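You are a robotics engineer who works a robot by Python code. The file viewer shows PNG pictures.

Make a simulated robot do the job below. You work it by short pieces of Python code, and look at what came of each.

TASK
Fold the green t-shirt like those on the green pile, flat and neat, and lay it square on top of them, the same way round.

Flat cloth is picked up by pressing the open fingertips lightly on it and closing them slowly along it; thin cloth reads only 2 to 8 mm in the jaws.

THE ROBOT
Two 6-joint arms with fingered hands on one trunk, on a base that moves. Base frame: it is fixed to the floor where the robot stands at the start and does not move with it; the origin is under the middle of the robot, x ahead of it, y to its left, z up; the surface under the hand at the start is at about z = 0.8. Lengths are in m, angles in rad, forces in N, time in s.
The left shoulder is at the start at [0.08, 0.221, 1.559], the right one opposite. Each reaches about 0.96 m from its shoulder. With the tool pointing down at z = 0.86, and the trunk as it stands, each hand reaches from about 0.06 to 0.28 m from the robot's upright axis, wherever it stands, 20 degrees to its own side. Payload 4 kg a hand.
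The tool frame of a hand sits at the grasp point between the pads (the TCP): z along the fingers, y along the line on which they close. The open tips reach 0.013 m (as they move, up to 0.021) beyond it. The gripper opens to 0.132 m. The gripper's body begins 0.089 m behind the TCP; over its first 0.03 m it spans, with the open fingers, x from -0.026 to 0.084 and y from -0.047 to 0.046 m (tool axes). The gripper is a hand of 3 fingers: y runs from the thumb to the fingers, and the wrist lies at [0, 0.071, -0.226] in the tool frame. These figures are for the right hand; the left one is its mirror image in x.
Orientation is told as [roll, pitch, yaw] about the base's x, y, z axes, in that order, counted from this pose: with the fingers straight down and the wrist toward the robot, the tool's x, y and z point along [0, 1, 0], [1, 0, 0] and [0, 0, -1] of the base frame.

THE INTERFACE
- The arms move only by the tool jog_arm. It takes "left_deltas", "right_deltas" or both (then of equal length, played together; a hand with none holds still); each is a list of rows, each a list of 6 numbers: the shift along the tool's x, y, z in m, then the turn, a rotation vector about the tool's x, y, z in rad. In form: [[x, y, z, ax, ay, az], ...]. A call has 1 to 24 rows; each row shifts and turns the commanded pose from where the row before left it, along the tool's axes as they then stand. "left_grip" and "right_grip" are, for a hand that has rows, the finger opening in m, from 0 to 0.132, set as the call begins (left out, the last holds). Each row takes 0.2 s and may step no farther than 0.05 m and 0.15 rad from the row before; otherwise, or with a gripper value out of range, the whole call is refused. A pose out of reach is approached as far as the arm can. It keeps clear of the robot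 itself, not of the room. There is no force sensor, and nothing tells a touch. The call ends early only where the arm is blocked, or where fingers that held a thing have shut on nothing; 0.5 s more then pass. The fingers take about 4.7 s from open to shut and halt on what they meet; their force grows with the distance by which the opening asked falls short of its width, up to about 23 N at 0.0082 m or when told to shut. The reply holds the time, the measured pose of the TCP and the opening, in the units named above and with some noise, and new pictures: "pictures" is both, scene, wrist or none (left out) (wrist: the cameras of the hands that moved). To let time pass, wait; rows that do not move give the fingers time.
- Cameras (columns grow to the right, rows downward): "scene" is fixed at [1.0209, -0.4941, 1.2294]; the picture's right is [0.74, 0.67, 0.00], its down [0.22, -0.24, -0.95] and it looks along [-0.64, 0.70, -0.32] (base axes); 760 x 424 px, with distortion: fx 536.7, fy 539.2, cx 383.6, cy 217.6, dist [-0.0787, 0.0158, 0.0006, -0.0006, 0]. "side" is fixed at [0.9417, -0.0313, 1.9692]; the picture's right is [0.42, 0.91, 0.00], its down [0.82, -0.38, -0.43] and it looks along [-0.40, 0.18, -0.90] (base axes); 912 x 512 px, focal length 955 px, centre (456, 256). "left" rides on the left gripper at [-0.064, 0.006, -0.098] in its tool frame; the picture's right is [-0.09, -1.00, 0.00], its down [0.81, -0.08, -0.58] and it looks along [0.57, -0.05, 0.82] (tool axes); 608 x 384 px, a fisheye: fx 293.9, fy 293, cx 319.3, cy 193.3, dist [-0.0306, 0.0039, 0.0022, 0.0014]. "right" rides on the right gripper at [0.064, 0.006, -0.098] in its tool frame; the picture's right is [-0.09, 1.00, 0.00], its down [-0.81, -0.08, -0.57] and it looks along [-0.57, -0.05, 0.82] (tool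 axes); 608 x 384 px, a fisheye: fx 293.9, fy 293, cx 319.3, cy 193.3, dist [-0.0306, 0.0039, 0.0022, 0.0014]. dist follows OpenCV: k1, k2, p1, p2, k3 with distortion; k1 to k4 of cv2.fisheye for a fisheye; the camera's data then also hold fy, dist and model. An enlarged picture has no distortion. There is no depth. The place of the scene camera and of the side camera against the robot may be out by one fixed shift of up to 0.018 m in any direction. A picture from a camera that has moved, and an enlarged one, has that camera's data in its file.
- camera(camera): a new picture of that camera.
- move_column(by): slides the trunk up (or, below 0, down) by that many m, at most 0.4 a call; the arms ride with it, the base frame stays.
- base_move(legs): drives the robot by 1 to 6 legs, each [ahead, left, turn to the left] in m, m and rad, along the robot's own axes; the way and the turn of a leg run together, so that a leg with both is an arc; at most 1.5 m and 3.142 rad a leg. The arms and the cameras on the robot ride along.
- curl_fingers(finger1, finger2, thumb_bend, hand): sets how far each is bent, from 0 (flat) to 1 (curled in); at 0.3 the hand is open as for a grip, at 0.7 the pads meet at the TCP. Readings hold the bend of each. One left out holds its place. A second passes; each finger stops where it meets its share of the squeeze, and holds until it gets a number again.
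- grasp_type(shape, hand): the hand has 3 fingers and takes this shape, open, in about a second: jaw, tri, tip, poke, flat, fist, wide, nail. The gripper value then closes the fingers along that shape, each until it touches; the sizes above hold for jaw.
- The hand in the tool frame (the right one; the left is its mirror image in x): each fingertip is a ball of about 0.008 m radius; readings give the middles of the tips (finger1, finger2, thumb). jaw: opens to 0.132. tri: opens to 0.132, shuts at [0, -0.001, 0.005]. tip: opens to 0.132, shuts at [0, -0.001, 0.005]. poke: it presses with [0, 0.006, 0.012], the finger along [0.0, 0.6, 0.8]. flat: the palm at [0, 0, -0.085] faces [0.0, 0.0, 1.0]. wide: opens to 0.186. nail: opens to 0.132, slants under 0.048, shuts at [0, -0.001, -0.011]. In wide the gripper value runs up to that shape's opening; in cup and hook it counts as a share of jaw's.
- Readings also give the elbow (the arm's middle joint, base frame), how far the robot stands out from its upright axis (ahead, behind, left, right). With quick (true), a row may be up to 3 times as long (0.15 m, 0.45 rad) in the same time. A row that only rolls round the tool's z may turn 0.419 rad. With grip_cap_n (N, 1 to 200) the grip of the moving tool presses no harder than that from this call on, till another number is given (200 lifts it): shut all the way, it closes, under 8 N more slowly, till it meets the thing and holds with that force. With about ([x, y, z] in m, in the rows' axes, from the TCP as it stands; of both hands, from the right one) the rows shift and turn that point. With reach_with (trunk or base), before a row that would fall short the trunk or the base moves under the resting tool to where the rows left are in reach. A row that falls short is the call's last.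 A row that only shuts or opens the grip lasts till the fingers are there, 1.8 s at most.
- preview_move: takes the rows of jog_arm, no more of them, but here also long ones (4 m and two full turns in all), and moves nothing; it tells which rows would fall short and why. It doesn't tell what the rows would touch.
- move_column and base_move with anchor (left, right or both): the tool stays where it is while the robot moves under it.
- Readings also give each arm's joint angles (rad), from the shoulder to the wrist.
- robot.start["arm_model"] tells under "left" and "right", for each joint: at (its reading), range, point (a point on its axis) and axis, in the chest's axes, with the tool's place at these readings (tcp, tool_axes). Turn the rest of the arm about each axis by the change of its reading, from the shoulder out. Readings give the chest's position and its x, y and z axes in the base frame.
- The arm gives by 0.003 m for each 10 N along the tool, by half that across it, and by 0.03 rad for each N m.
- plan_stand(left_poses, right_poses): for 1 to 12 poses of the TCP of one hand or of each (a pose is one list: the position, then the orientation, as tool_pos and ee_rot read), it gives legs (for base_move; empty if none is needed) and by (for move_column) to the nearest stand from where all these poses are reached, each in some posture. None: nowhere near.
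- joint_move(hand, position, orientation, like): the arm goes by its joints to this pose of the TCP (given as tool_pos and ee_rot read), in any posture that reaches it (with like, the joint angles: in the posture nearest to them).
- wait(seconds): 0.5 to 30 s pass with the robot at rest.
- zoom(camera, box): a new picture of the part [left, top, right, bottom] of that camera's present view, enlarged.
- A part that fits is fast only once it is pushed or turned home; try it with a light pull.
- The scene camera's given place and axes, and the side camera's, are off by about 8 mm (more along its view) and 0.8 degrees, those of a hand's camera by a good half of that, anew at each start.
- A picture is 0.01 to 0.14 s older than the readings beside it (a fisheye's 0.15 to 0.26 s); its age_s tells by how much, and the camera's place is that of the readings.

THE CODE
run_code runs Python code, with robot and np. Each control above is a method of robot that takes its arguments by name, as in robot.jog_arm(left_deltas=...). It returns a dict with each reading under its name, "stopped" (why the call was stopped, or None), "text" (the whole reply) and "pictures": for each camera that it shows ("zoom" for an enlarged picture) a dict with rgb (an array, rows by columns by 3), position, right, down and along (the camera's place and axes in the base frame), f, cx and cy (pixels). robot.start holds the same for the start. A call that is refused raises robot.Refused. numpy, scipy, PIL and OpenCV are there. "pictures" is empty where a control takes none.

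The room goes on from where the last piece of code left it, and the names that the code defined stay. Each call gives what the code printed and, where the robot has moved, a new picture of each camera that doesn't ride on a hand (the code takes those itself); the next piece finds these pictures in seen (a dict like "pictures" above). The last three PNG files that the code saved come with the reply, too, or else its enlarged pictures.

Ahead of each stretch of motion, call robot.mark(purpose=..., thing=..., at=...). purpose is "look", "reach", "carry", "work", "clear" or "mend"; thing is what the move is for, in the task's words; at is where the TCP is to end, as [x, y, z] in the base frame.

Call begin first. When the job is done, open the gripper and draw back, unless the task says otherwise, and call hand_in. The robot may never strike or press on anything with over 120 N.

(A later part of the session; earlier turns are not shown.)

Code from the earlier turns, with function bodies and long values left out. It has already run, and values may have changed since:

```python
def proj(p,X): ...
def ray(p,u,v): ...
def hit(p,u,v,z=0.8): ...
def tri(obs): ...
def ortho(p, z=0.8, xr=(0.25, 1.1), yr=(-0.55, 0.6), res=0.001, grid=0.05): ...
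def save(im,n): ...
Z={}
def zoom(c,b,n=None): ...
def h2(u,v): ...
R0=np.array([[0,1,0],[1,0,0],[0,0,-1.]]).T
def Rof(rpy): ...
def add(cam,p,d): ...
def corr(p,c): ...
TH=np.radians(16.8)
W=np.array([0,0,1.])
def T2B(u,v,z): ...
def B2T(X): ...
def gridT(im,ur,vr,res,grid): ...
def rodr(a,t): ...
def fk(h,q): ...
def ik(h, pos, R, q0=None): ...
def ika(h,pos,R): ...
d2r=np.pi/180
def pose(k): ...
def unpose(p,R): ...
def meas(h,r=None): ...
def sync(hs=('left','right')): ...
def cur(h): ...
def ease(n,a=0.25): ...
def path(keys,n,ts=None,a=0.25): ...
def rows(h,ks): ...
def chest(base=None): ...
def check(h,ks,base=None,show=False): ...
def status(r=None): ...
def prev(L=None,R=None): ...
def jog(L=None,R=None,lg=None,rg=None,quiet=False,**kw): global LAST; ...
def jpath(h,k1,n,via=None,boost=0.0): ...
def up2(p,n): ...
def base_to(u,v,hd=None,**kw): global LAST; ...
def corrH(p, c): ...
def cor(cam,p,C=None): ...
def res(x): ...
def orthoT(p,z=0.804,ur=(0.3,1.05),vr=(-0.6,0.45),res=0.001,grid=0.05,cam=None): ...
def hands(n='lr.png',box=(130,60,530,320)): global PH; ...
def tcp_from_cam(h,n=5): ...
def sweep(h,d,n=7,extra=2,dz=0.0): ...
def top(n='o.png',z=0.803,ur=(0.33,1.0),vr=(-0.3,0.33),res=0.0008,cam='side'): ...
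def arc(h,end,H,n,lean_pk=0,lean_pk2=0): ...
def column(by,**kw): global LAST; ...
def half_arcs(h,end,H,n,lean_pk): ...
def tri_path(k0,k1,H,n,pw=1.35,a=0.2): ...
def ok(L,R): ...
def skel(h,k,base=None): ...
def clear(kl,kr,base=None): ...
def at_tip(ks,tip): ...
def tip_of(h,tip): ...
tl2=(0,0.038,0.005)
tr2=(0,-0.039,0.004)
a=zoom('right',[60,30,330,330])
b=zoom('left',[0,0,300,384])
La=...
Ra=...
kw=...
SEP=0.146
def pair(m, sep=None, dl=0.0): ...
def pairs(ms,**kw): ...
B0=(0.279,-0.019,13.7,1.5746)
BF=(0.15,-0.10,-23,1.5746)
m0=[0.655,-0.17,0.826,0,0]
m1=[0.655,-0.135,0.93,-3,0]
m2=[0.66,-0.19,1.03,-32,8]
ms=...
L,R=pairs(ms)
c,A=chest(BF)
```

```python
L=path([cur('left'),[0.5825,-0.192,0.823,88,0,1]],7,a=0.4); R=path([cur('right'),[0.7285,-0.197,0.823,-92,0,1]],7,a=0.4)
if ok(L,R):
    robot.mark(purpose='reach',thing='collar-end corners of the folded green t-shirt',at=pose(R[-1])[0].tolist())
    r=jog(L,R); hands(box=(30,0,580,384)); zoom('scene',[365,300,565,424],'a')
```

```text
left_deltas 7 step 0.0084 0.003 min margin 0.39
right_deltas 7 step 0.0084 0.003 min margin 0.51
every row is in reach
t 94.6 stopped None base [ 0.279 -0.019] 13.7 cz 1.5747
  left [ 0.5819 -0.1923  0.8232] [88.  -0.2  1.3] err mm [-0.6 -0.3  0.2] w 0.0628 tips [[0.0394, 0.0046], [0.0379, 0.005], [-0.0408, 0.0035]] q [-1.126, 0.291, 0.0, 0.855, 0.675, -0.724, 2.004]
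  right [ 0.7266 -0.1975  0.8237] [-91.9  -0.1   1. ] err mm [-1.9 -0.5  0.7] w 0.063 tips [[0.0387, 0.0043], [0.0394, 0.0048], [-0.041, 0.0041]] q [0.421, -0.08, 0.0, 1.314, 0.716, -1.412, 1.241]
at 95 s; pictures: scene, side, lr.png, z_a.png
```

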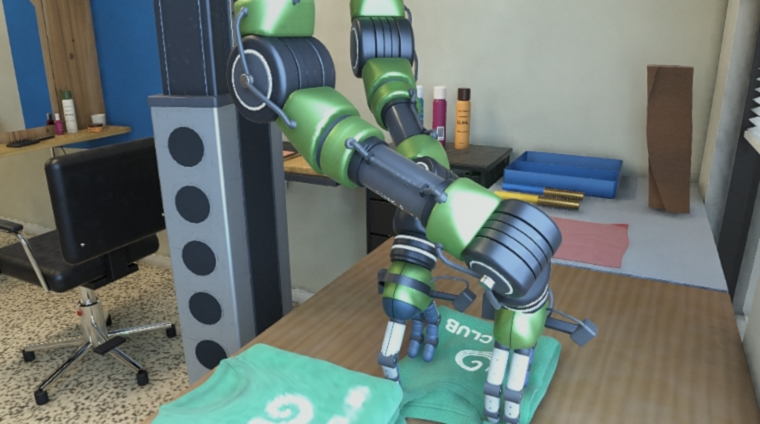

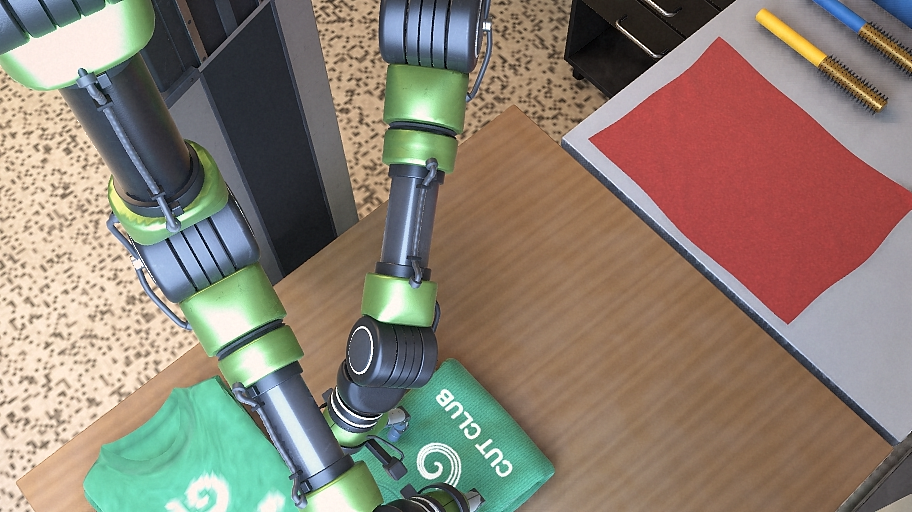

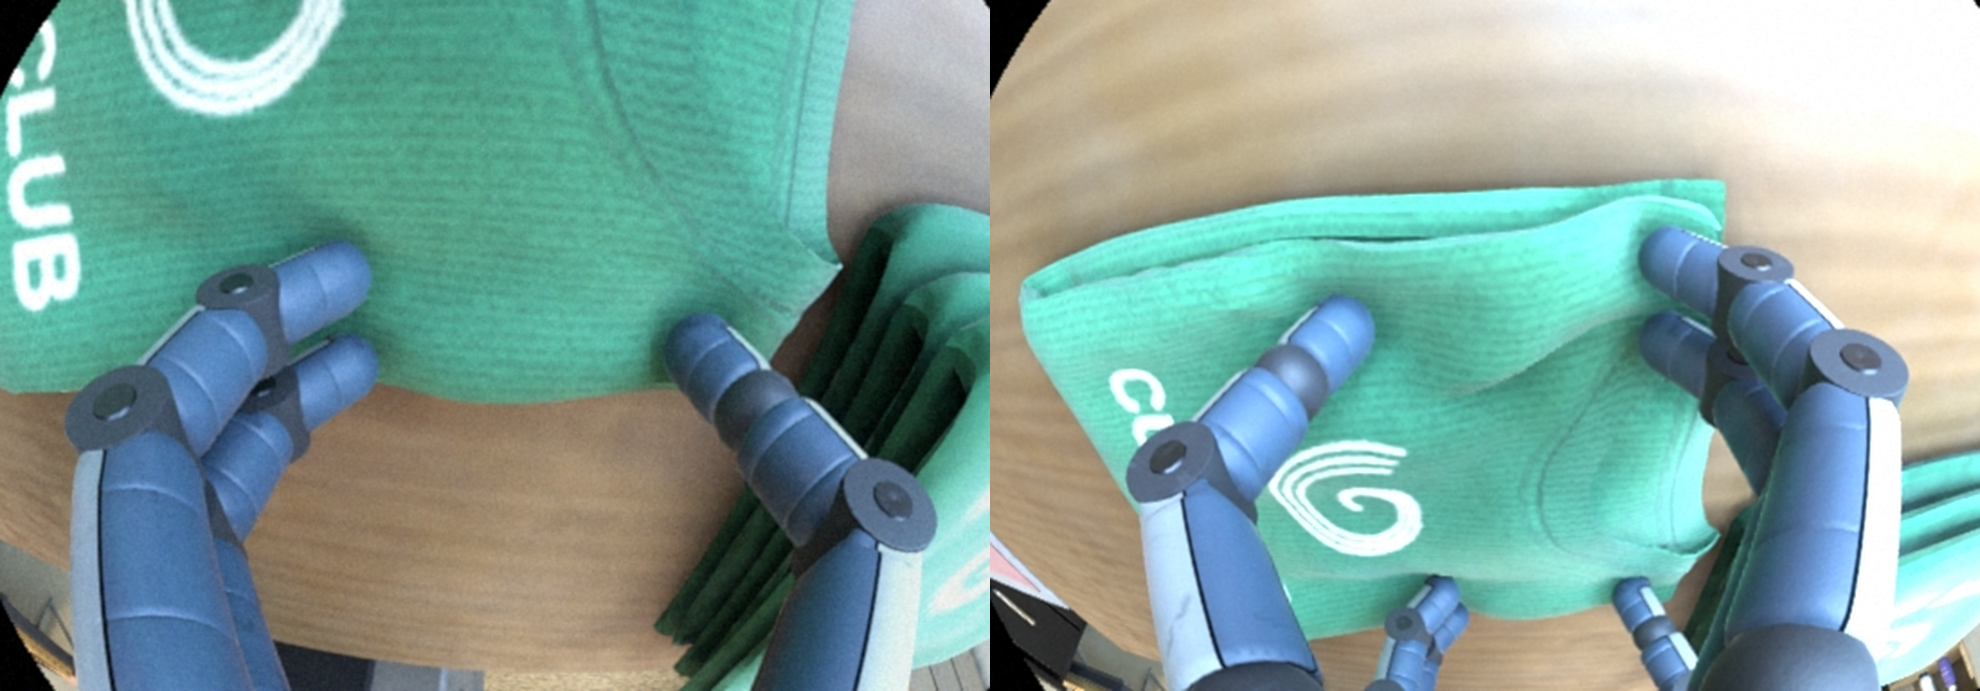

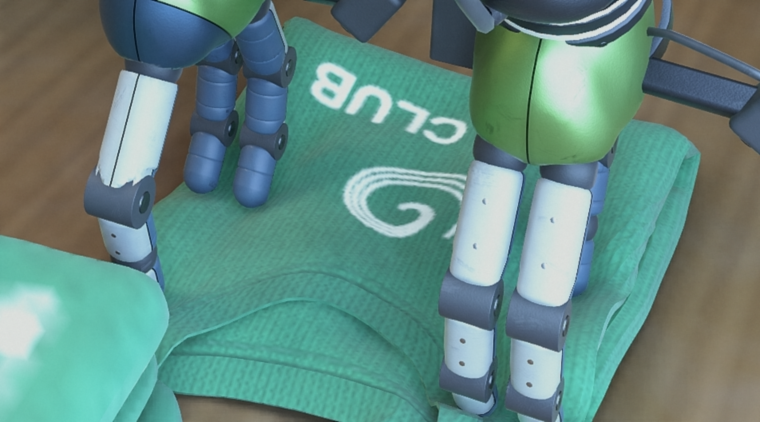

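```python
L=sweep('left',0.027,9,4); R=sweep('right',-0.027,9,4)
dzs=-np.array([0.0012,0.002,0.002,0.002,0.002,0.002,0.002,0.0018,0.0015,0.001,0.001,0.001,0.001]); L[:,2]+=dzs; R[:,2]+=dzs
print(L[-1],R[-1])
robot.mark(purpose='reach',thing='pinch all layers of the folded green t-shirt',at=pose(R[-1])[0].tolist())
r=jog(L,R,lg=0,rg=0,grip_cap_n=14); hands(box=(30,0,580,384)); zoom('scene',[365,300,565,424],'a')
a=zoom('left',[200,60,460,320]); b=zoom('right',[190,50,450,310]); save(np.hstack([a['rgb'],b['rgb']]),'lr2.png')
```

```text
[ 0.5834 -0.165   0.822  88.     -0.      1.    ] [  0.7294  -0.17     0.822  -92.      -0.       1.    ]
t 97.9 stopped None base [ 0.279 -0.019] 13.7 cz 1.5746
  left [ 0.5837 -0.1658  0.8229] [88.2  0.   1.2] err mm [ 0.3 -0.8  0.9] w 0.0127 tips [[0.0095, 0.0049], [0.0083, 0.0058], [-0.0201, 0.0029]] q [-1.084, 0.22, 0.0, 0.955, 0.67, -0.766, 1.984]
  right [ 0.7276 -0.1702  0.8232] [-91.9  -0.2   1.1] err mm [-1.9 -0.1  1.2] w 0.0131 tips [[0.014, 0.0049], [0.0148, 0.0041], [-0.013, 0.0028]] q [0.337, -0.086, 0.0, 1.316, 0.735, -1.36, 1.3]
at 98 s; pictures: scene, side, lr.png, z_a.png, lr2.png
```

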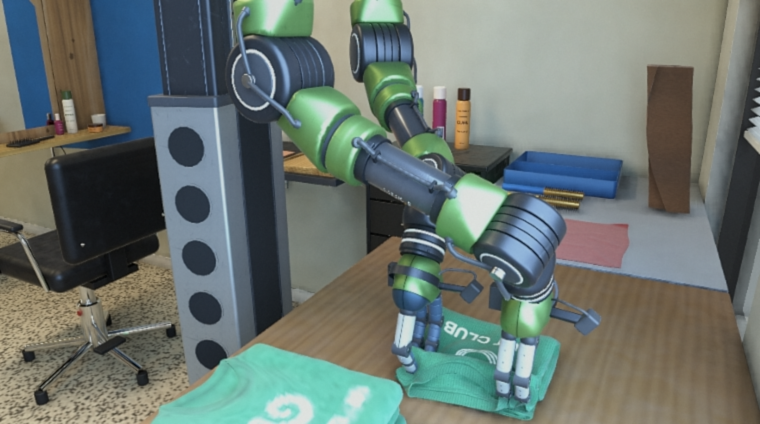

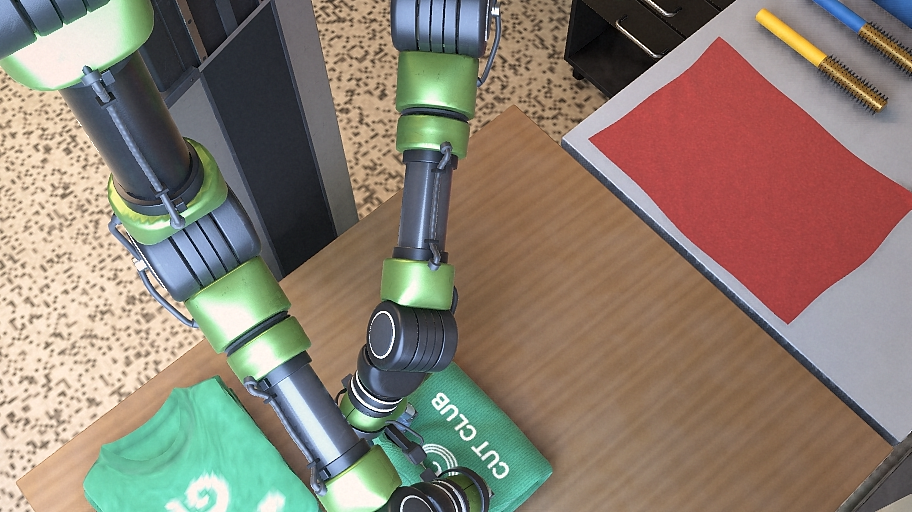

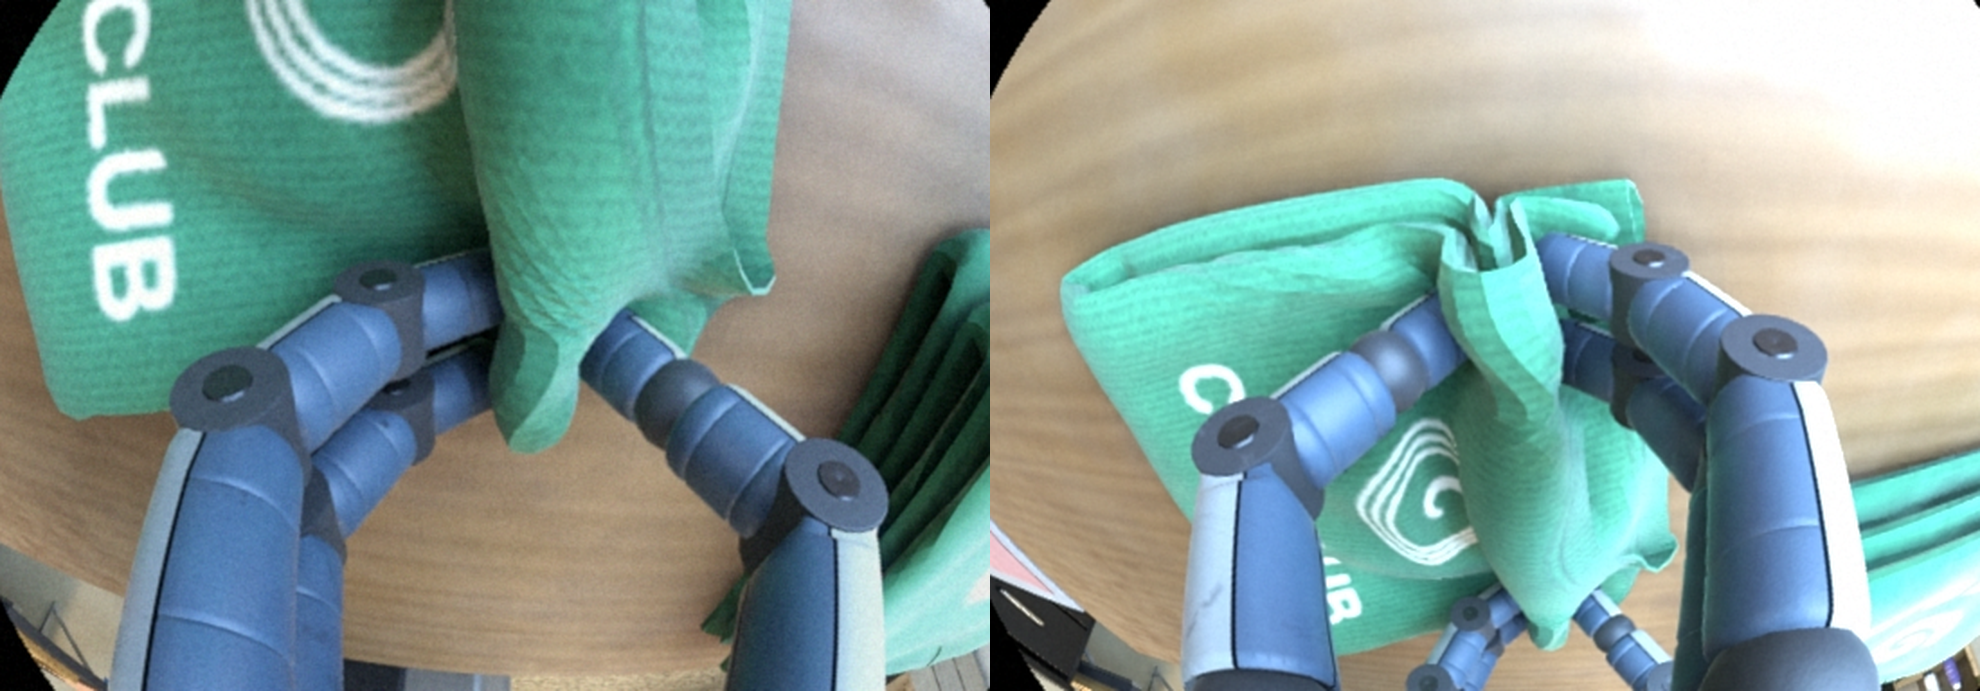

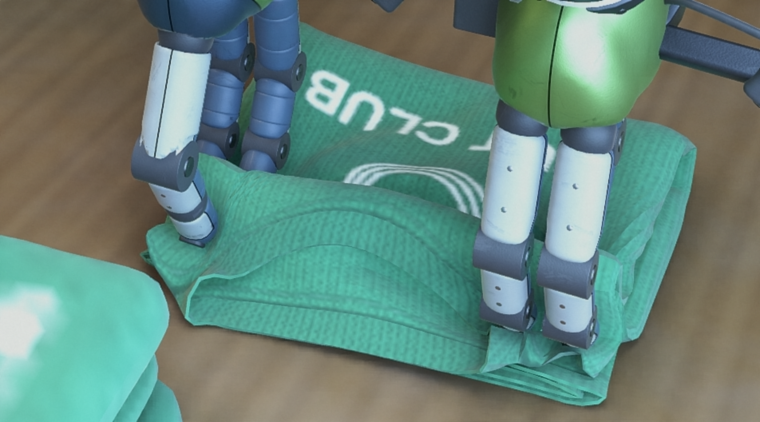

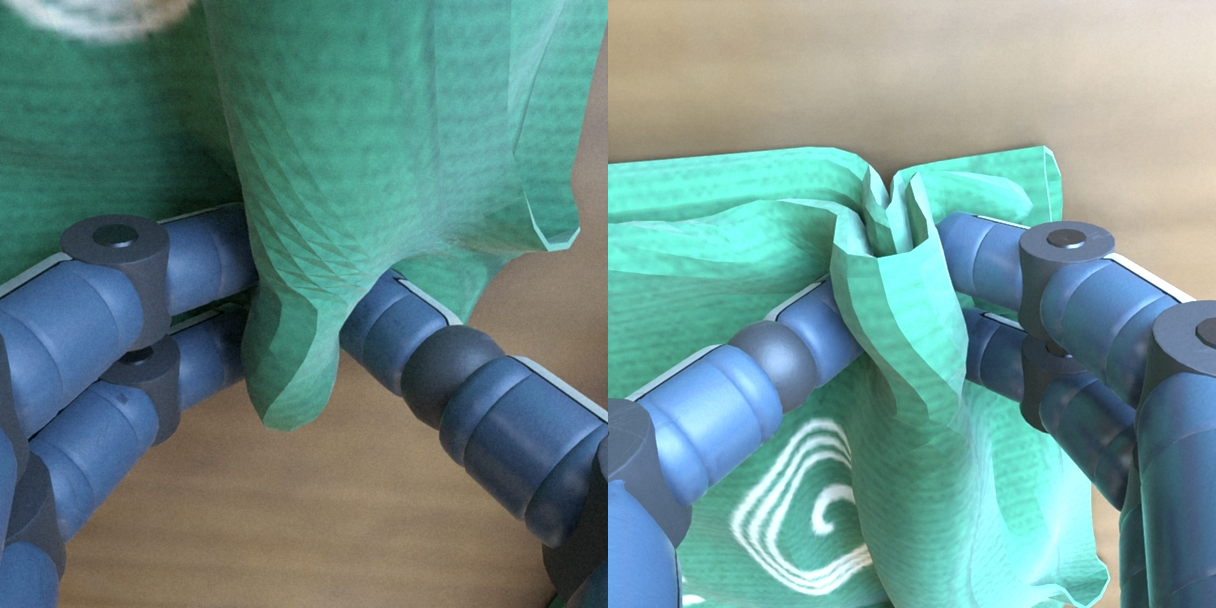

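```python
im=orthoT(zoom('side',[320,360,580,512]),cam='side',z=0.815,ur=(0.53,0.80),vr=(-0.30,0.0),res=0.0005,grid=0.02); save(im,'o.png')
cl,cr=cur('left'),cur('right'); mid=(cl[:3]+cr[:3])/2; d=cr[:2]-cl[:2]; SEP=np.linalg.norm(d); psi0=np.degrees(np.arctan2(d[1],d[0])); print(mid,SEP,psi0)
m0=[*mid,psi0,1,0]; m1=[0.656,-0.145,0.90,-3,0,0]; m1b=[0.657,-0.15,0.98,-12,3,0]; m2=[0.658,-0.195,1.03,-32,9,0]
ms=path([m0,m1,m1b,m2],18,ts=[0,0.36,0.68,1],a=0.3)[:,:5]; L,R=pairs(ms)
print(L[0]-cl,R[0]-cr)
if ok(L,R):
    robot.mark(purpose='carry',thing='folded green t-shirt to the green pile',at=T2B(0.479,-0.446,0.887).tolist())
    r=jog(L,R); hands(box=(30,0,580,384)); zoom('scene',[330,130,630,424],'a')
```

```text
[ 0.6564 -0.1675  0.822 ] 0.14608559134972907 -1.9614176677703514
[-0.      0.0011  0.0021  0.0374  0.0314 -0.0838] [-0.      0.0011  0.0021  0.0374  0.0314 -0.0838]
left_deltas 18 step 0.0191 0.076 min margin 0.36
right_deltas 18 step 0.0193 0.076 min margin 0.41
every row is in reach
t 102.6 stopped None base [ 0.279 -0.019] 13.7 cz 1.5746
  left [ 0.5955 -0.1572  1.0287] [57.7  4.6  8. ] err mm [-0.6 -0.9 -1.3] w 0.0118 tips [[0.0086, 0.0049], [0.0083, 0.0058], [-0.0175, 0.003]] q [-1.08, 0.223, 0.0, 1.593, 0.517, -1.644, 1.939]
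  right [ 0.7184 -0.2341  1.0299] [-122.2    4.9    7.6] err mm [-1.6 -0.4 -0.1] w 0.0125 tips [[0.0134, 0.0054], [0.014, 0.0049], [-0.013, 0.0028]] q [0.648, -0.288, 0.0, 2.08, 0.843, -1.602, 1.833]
at 105 s; pictures: scene, side, o.png, lr.png, z_a.png
```

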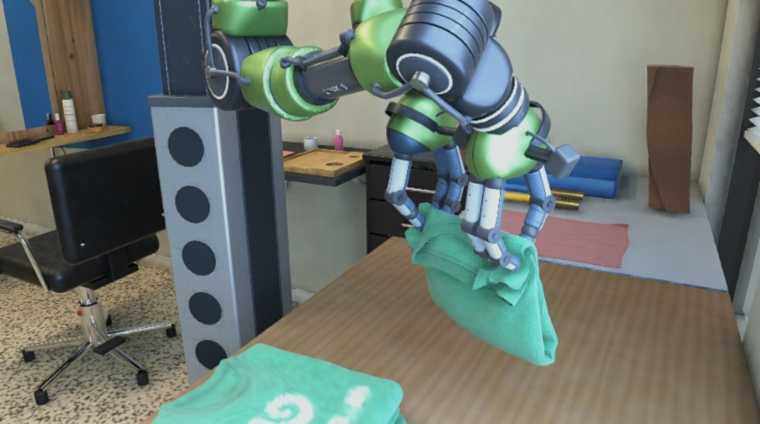

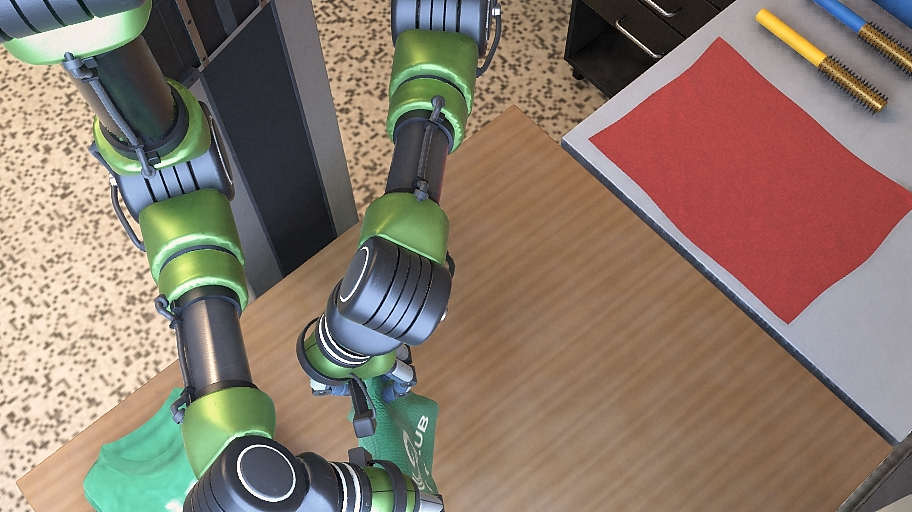

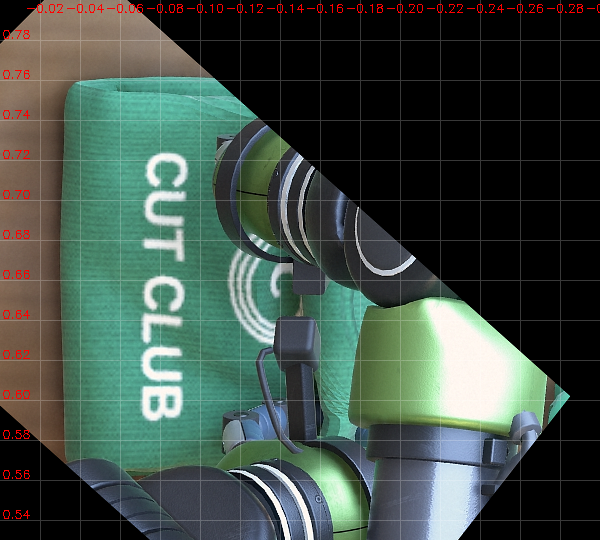

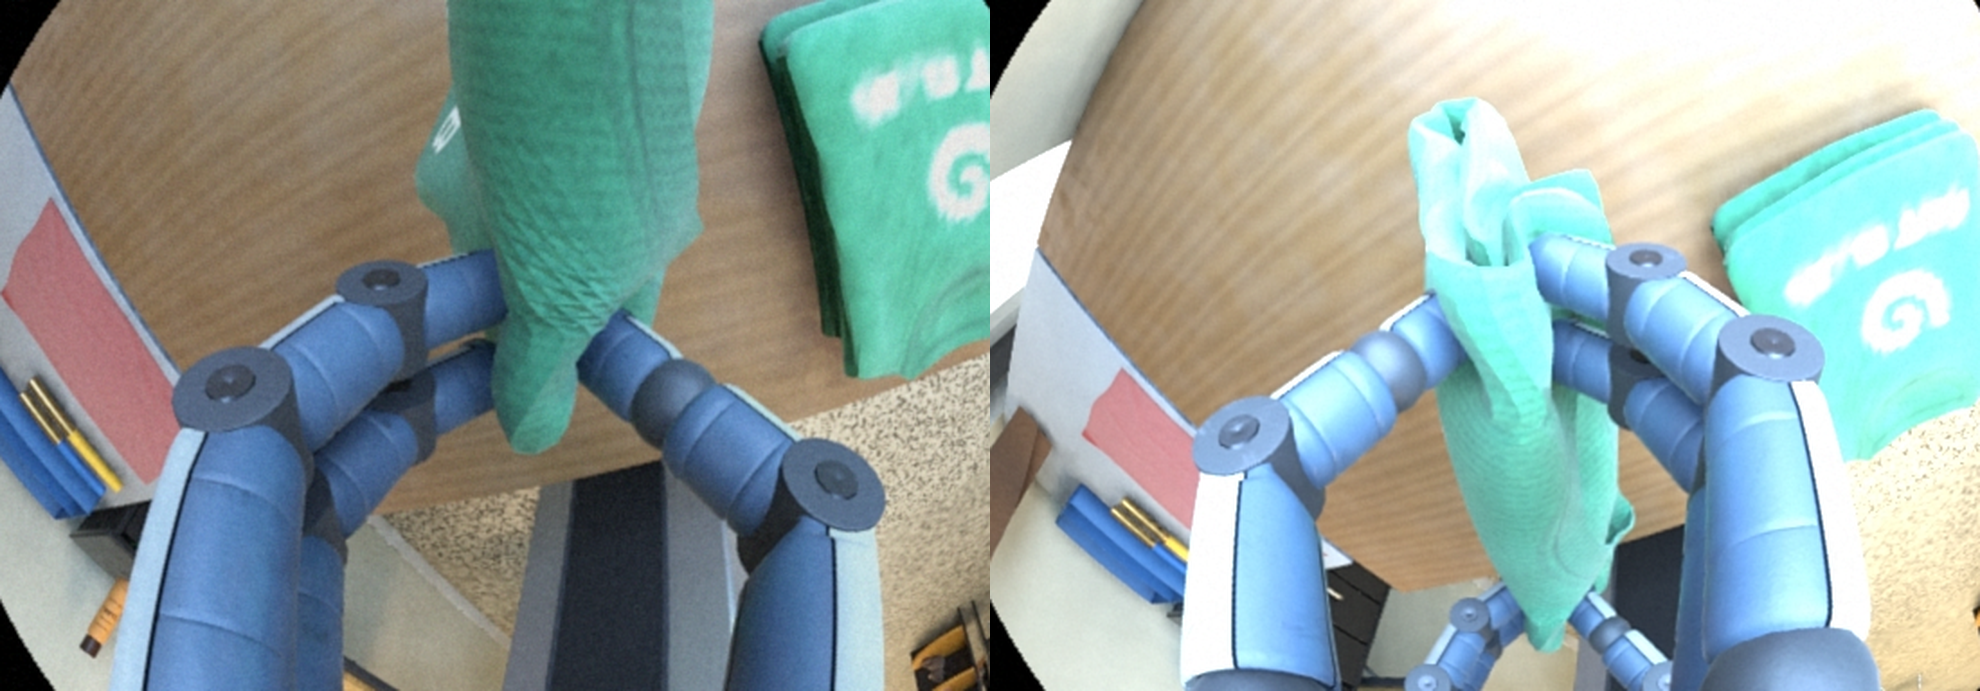

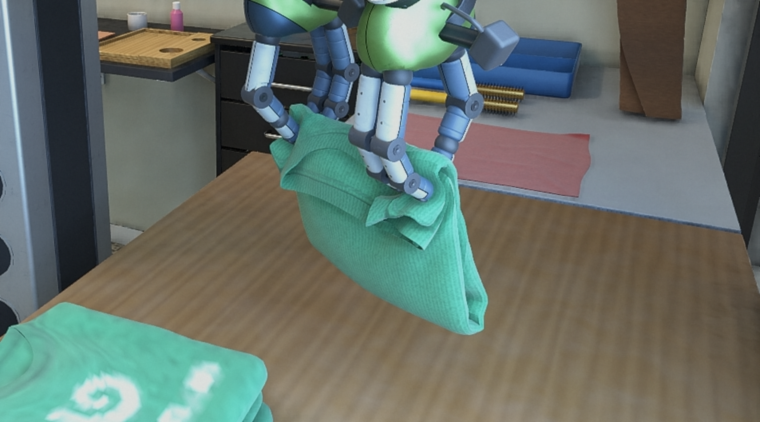

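```python
a=zoom('right',[380,0,608,300]); Z['pr']=a
def g2(im): return (255*(im/255.)**2.2).astype(np.uint8)
kw=dict(z=0.85,ur=(0.35,0.67),vr=(-0.52,-0.24),res=0.0005,grid=0.02)
save(np.hstack([g2(orthoT(a,cam='right',**kw)),orthoT(PH['left'],cam='left',**kw),g2(orthoT(Z['d'],cam='right',**kw))]),'o.png')
```

```text
at 106 s; pictures: o.png
```

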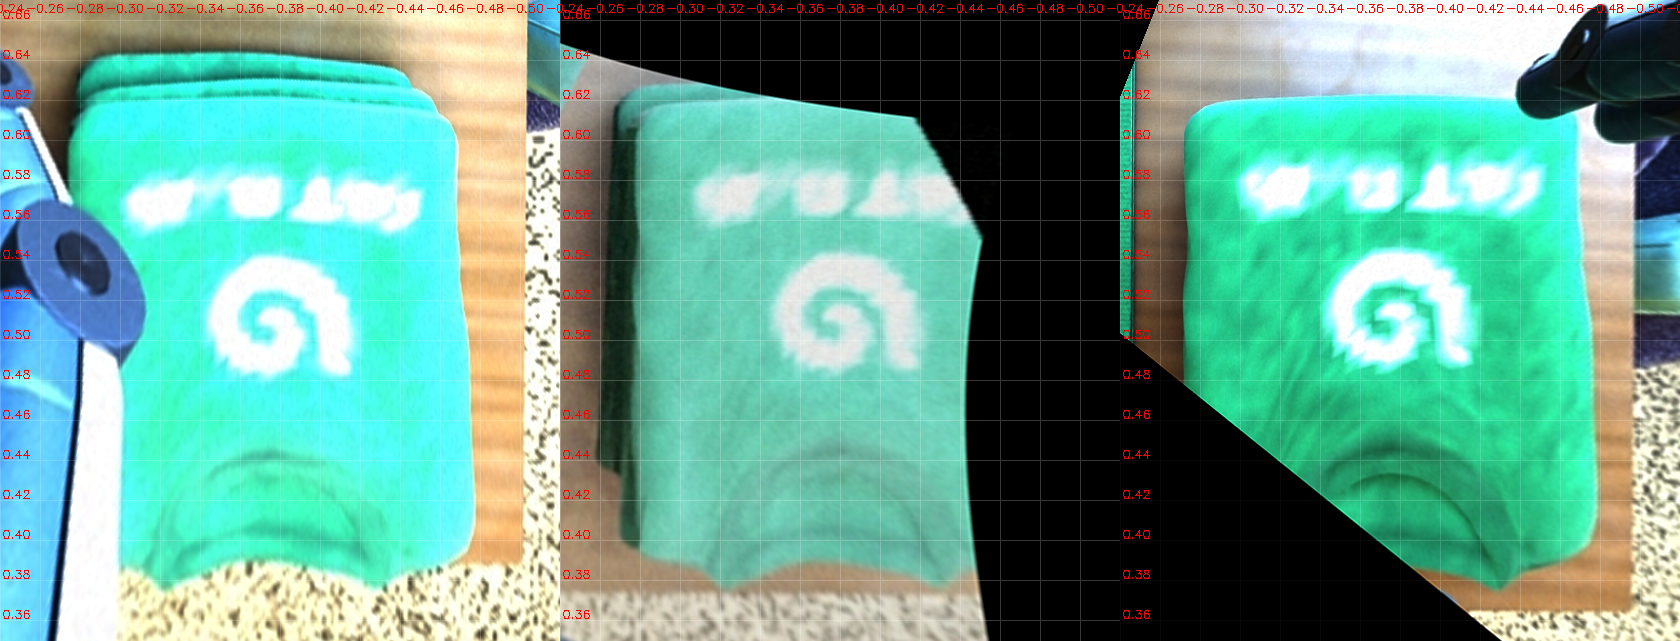

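```python
r=base_to(0.15,-0.10,-23,anchor='both')
print(clear(cur('left'),cur('right')), np.linalg.norm(cur('left')[:3]-cur('right')[:3]))
zoom('scene',[330,130,630,424],'a')
```

```text
leg [-0.124 -0.093 -0.64 ]
t 112.0 stopped None base [ 0.154 -0.094] -24.4 cz 1.5746
  left [ 0.5946 -0.1651  1.0281] [56.1  5.1  7.7] err mm [0. 0. 0.] w 0.0118 tips [[0.0086, 0.0049], [0.0083, 0.0058], [-0.0175, 0.003]] q [-0.187, -0.042, 0.0, 1.913, 0.555, -1.813, 1.747]
  right [ 0.7158 -0.2449  1.0295] [-124.1    5.2    7.5] err mm [0. 0. 0.] w 0.0124 tips [[0.0134, 0.0054], [0.014, 0.0049], [-0.013, 0.0028]] q [-0.424, 0.384, 0.0, 1.302, 0.733, -1.216, 2.065]
(0.019, 6, 4) 0.14513693534038802
at 112 s; pictures: scene, side, z_a.png
```

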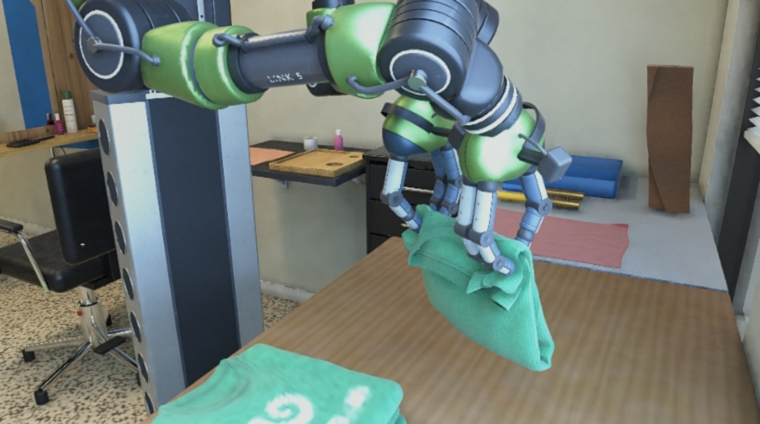

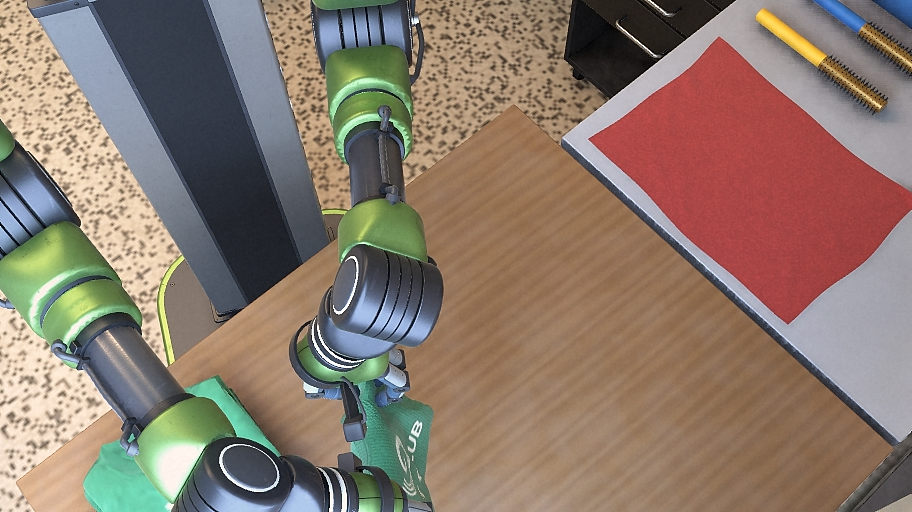

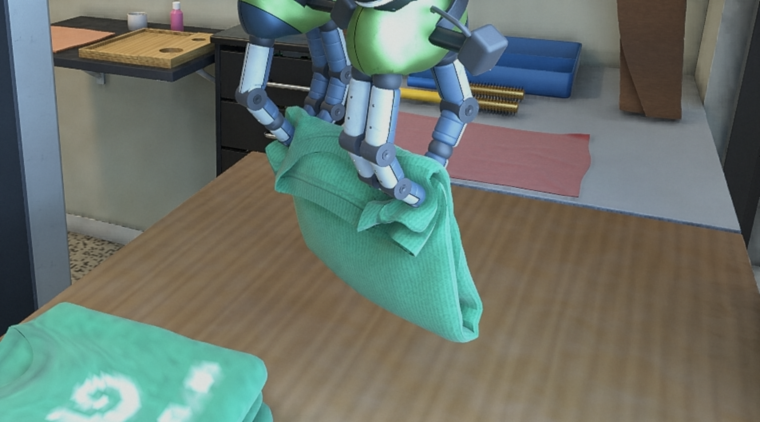

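```python
cl,cr=cur('left'),cur('right'); mid=(cl[:3]+cr[:3])/2; d=cr[:2]-cl[:2]; psi0=np.degrees(np.arctan2(d[1],d[0])); print(mid,psi0)
ms=path([[*mid,psi0,9,0],[0.645,-0.315,1.028,-72,27,0],[0.622,-0.369,1.012,-89.5,33,0],[0.575,-0.372,0.966,-90.8,27,0],[0.522,-0.372,0.925,-90.8,16,0]],24,ts=[0,0.34,0.58,0.8,1],a=0.2)[:,:5]; L,R=pairs(ms)
print(L[0]-cl,R[0]-cr)
if ok(L,R):
    r=jog(L,R); hands(box=(30,0,580,384)); zoom('scene',[130,230,480,424],'a')
    kw=dict(z=0.856,ur=(0.35,0.67),vr=(-0.52,-0.24),res=0.0005,grid=0.02)
    save(np.hstack([orthoT(zoom('left',[0,0,608,384]),cam='left',**kw),orthoT(zoom('right',[0,0,608,384]),cam='right',**kw)]),'o.png')
```

```text
[ 0.6552 -0.205   1.0288] -33.37445821667528
[ 0.0004 -0.0016  0.0007 -0.9714  0.3117  0.1797] [-0.0004 -0.0044 -0.0007 -0.7712  0.2545  0.3563]
left_deltas 24 step 0.0164 0.112 min margin 0.08
right_deltas 24 step 0.0221 0.112 min margin 0.6
every row is in reach
t 118.2 stopped None base [ 0.154 -0.094] -24.4 cz 1.5746
  left [ 0.5223 -0.3005  0.9252] [-0.9 16.1 -0.3] err mm [-0.7 -1.5  0.2] w 0.0118 tips [[0.0086, 0.0033], [0.0069, 0.0051], [-0.0175, 0.003]] q [-0.628, 0.124, 0.0, 1.426, 0.361, -1.759, 1.065]
  right [ 0.5205 -0.4465  0.9249] [179.4  16.   -0.2] err mm [-0.5 -1.5 -0.1] w 0.012 tips [[0.0134, 0.0054], [0.014, 0.0049], [-0.0118, 0.0021]] q [-0.012, -0.253, 0.0, 1.703, 0.609, -0.599, 2.386]
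at 118 s; pictures: scene, side, lr.png, z_a.png, o.png
```

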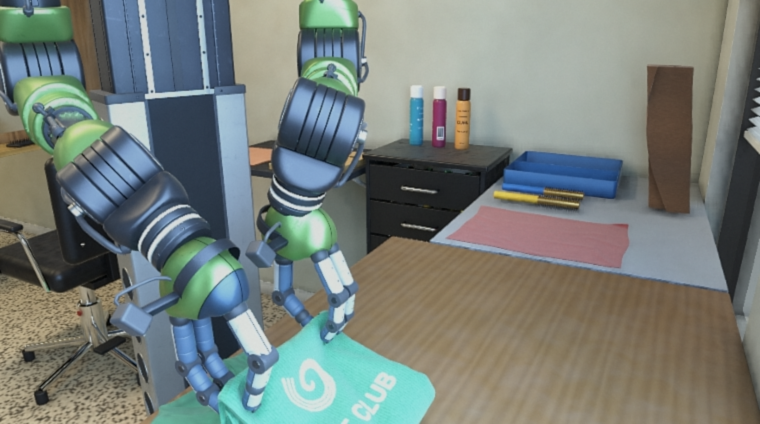

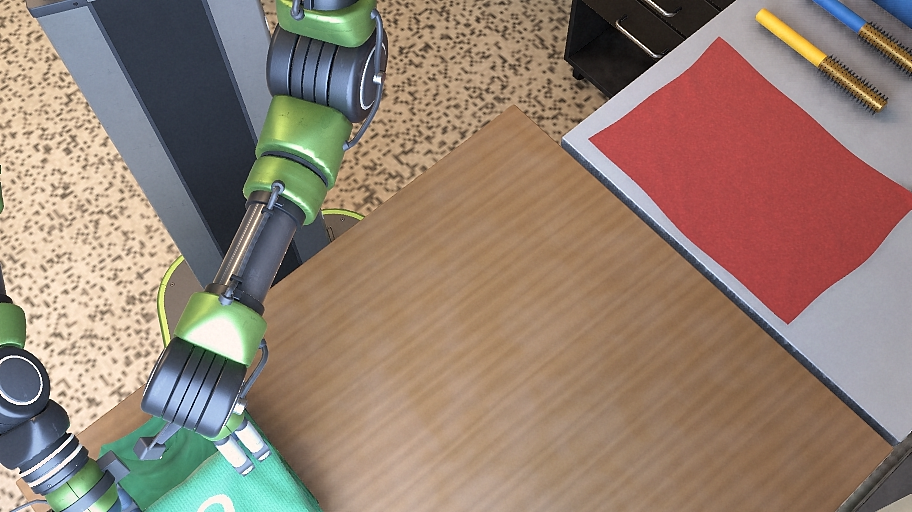

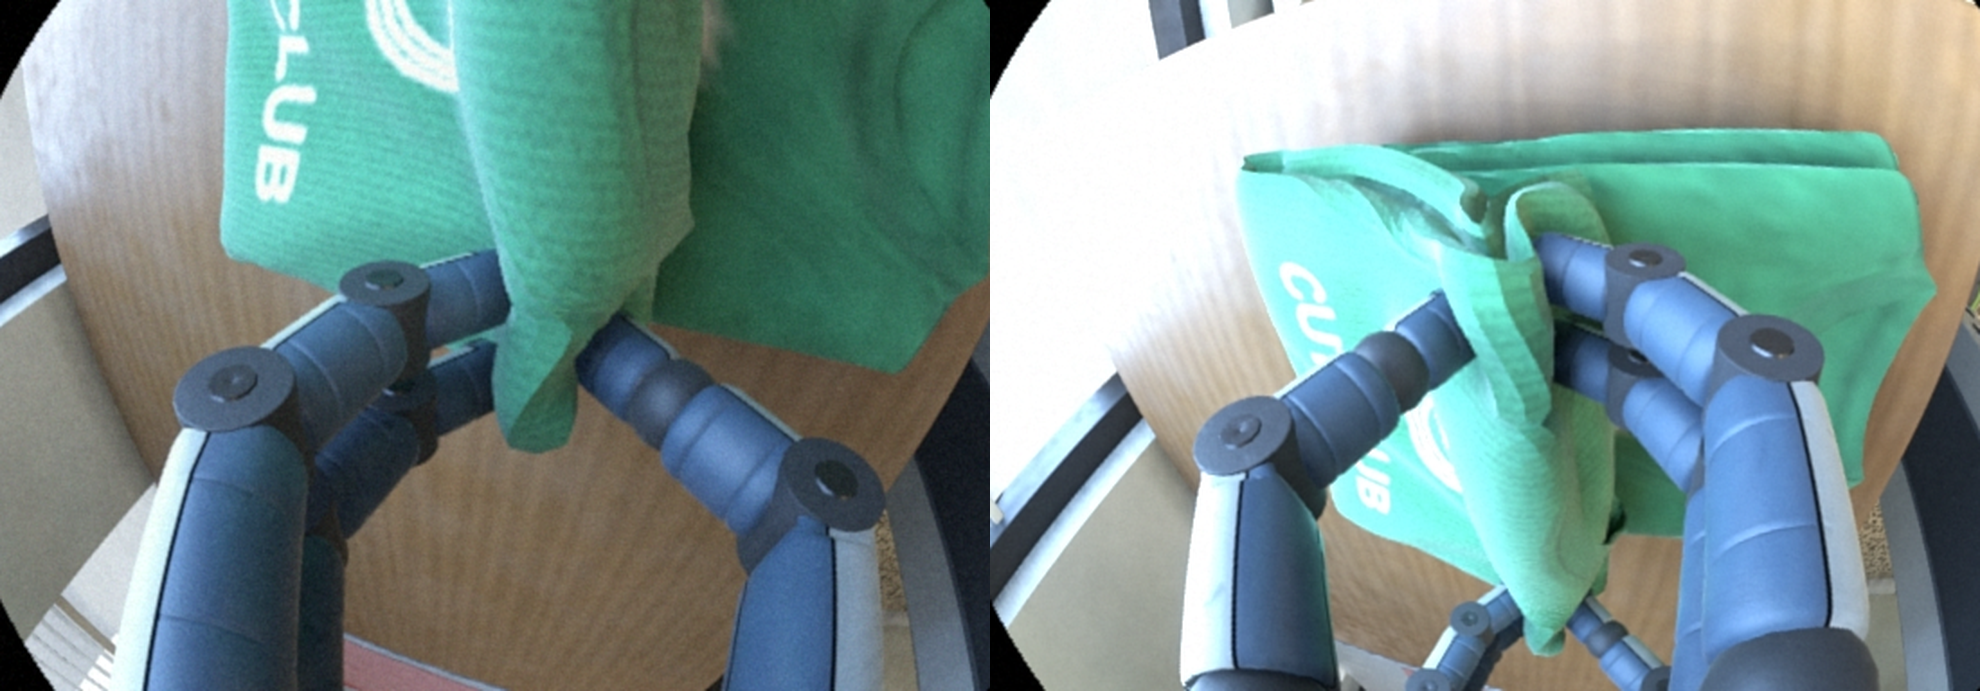

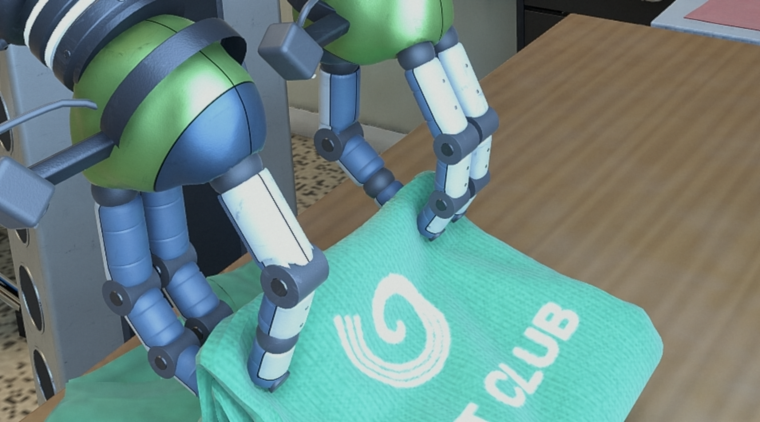

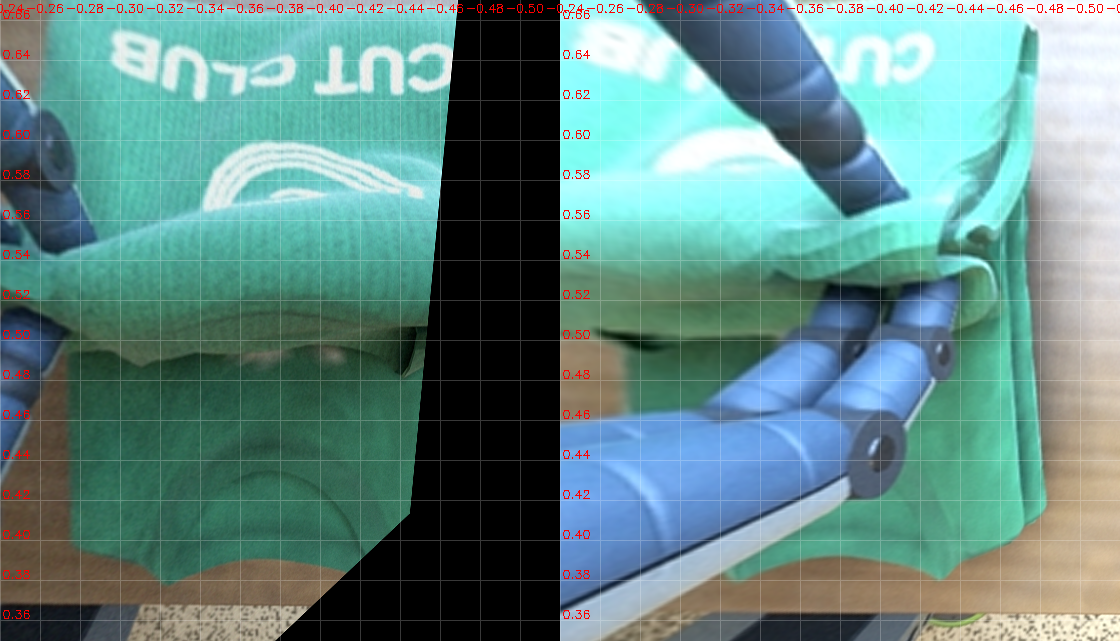

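```python
ms=path([[0.522,-0.372,0.925,-90.8,16,0],[0.502,-0.3715,0.917,-90.8,3,0],[0.491,-0.371,0.906,-90.8,-7,0]],9,a=0.3)[:,:5]; L,R=pairs(ms)
if ok(L,R):
    r=jog(L,R); hands(box=(30,0,580,384)); zoom('scene',[130,270,450,424],'a')
    kw=dict(z=0.866,ur=(0.35,0.67),vr=(-0.52,-0.24),res=0.0005,grid=0.02)
    save(np.hstack([orthoT(zoom('left',[0,0,608,384]),cam='left',**kw),orthoT(zoom('right',[0,0,608,384]),cam='right',**kw),orthoT(Z['a'],cam='scene',**kw)]),'o.png')
```

```text
left_deltas 9 step 0.0055 0.057 min margin 0.11
right_deltas 9 step 0.0055 0.057 min margin 0.26
every row is in reach
t 120.4 stopped None base [ 0.154 -0.094] -24.4 cz 1.5746
  left [ 0.4919 -0.2996  0.9068] [-0.7 -6.8  0.1] err mm [-0.1 -1.6  0.8] w 0.0118 tips [[0.0074, 0.0042], [0.0069, 0.0051], [-0.0175, 0.003]] q [-0.515, 0.246, 0.0, 1.15, 0.658, -1.888, 0.974]
  right [ 0.4893 -0.4459  0.906 ] [179.2  -6.7   0.2] err mm [-0.7 -1.8  0. ] w 0.012 tips [[0.0134, 0.0054], [0.014, 0.0049], [-0.0107, 0.0012]] q [-0.077, -0.129, 0.0, 1.639, 0.22, -0.965, 2.737]
at 122 s; pictures: scene, side, lr.png, z_a.png, o.png
```

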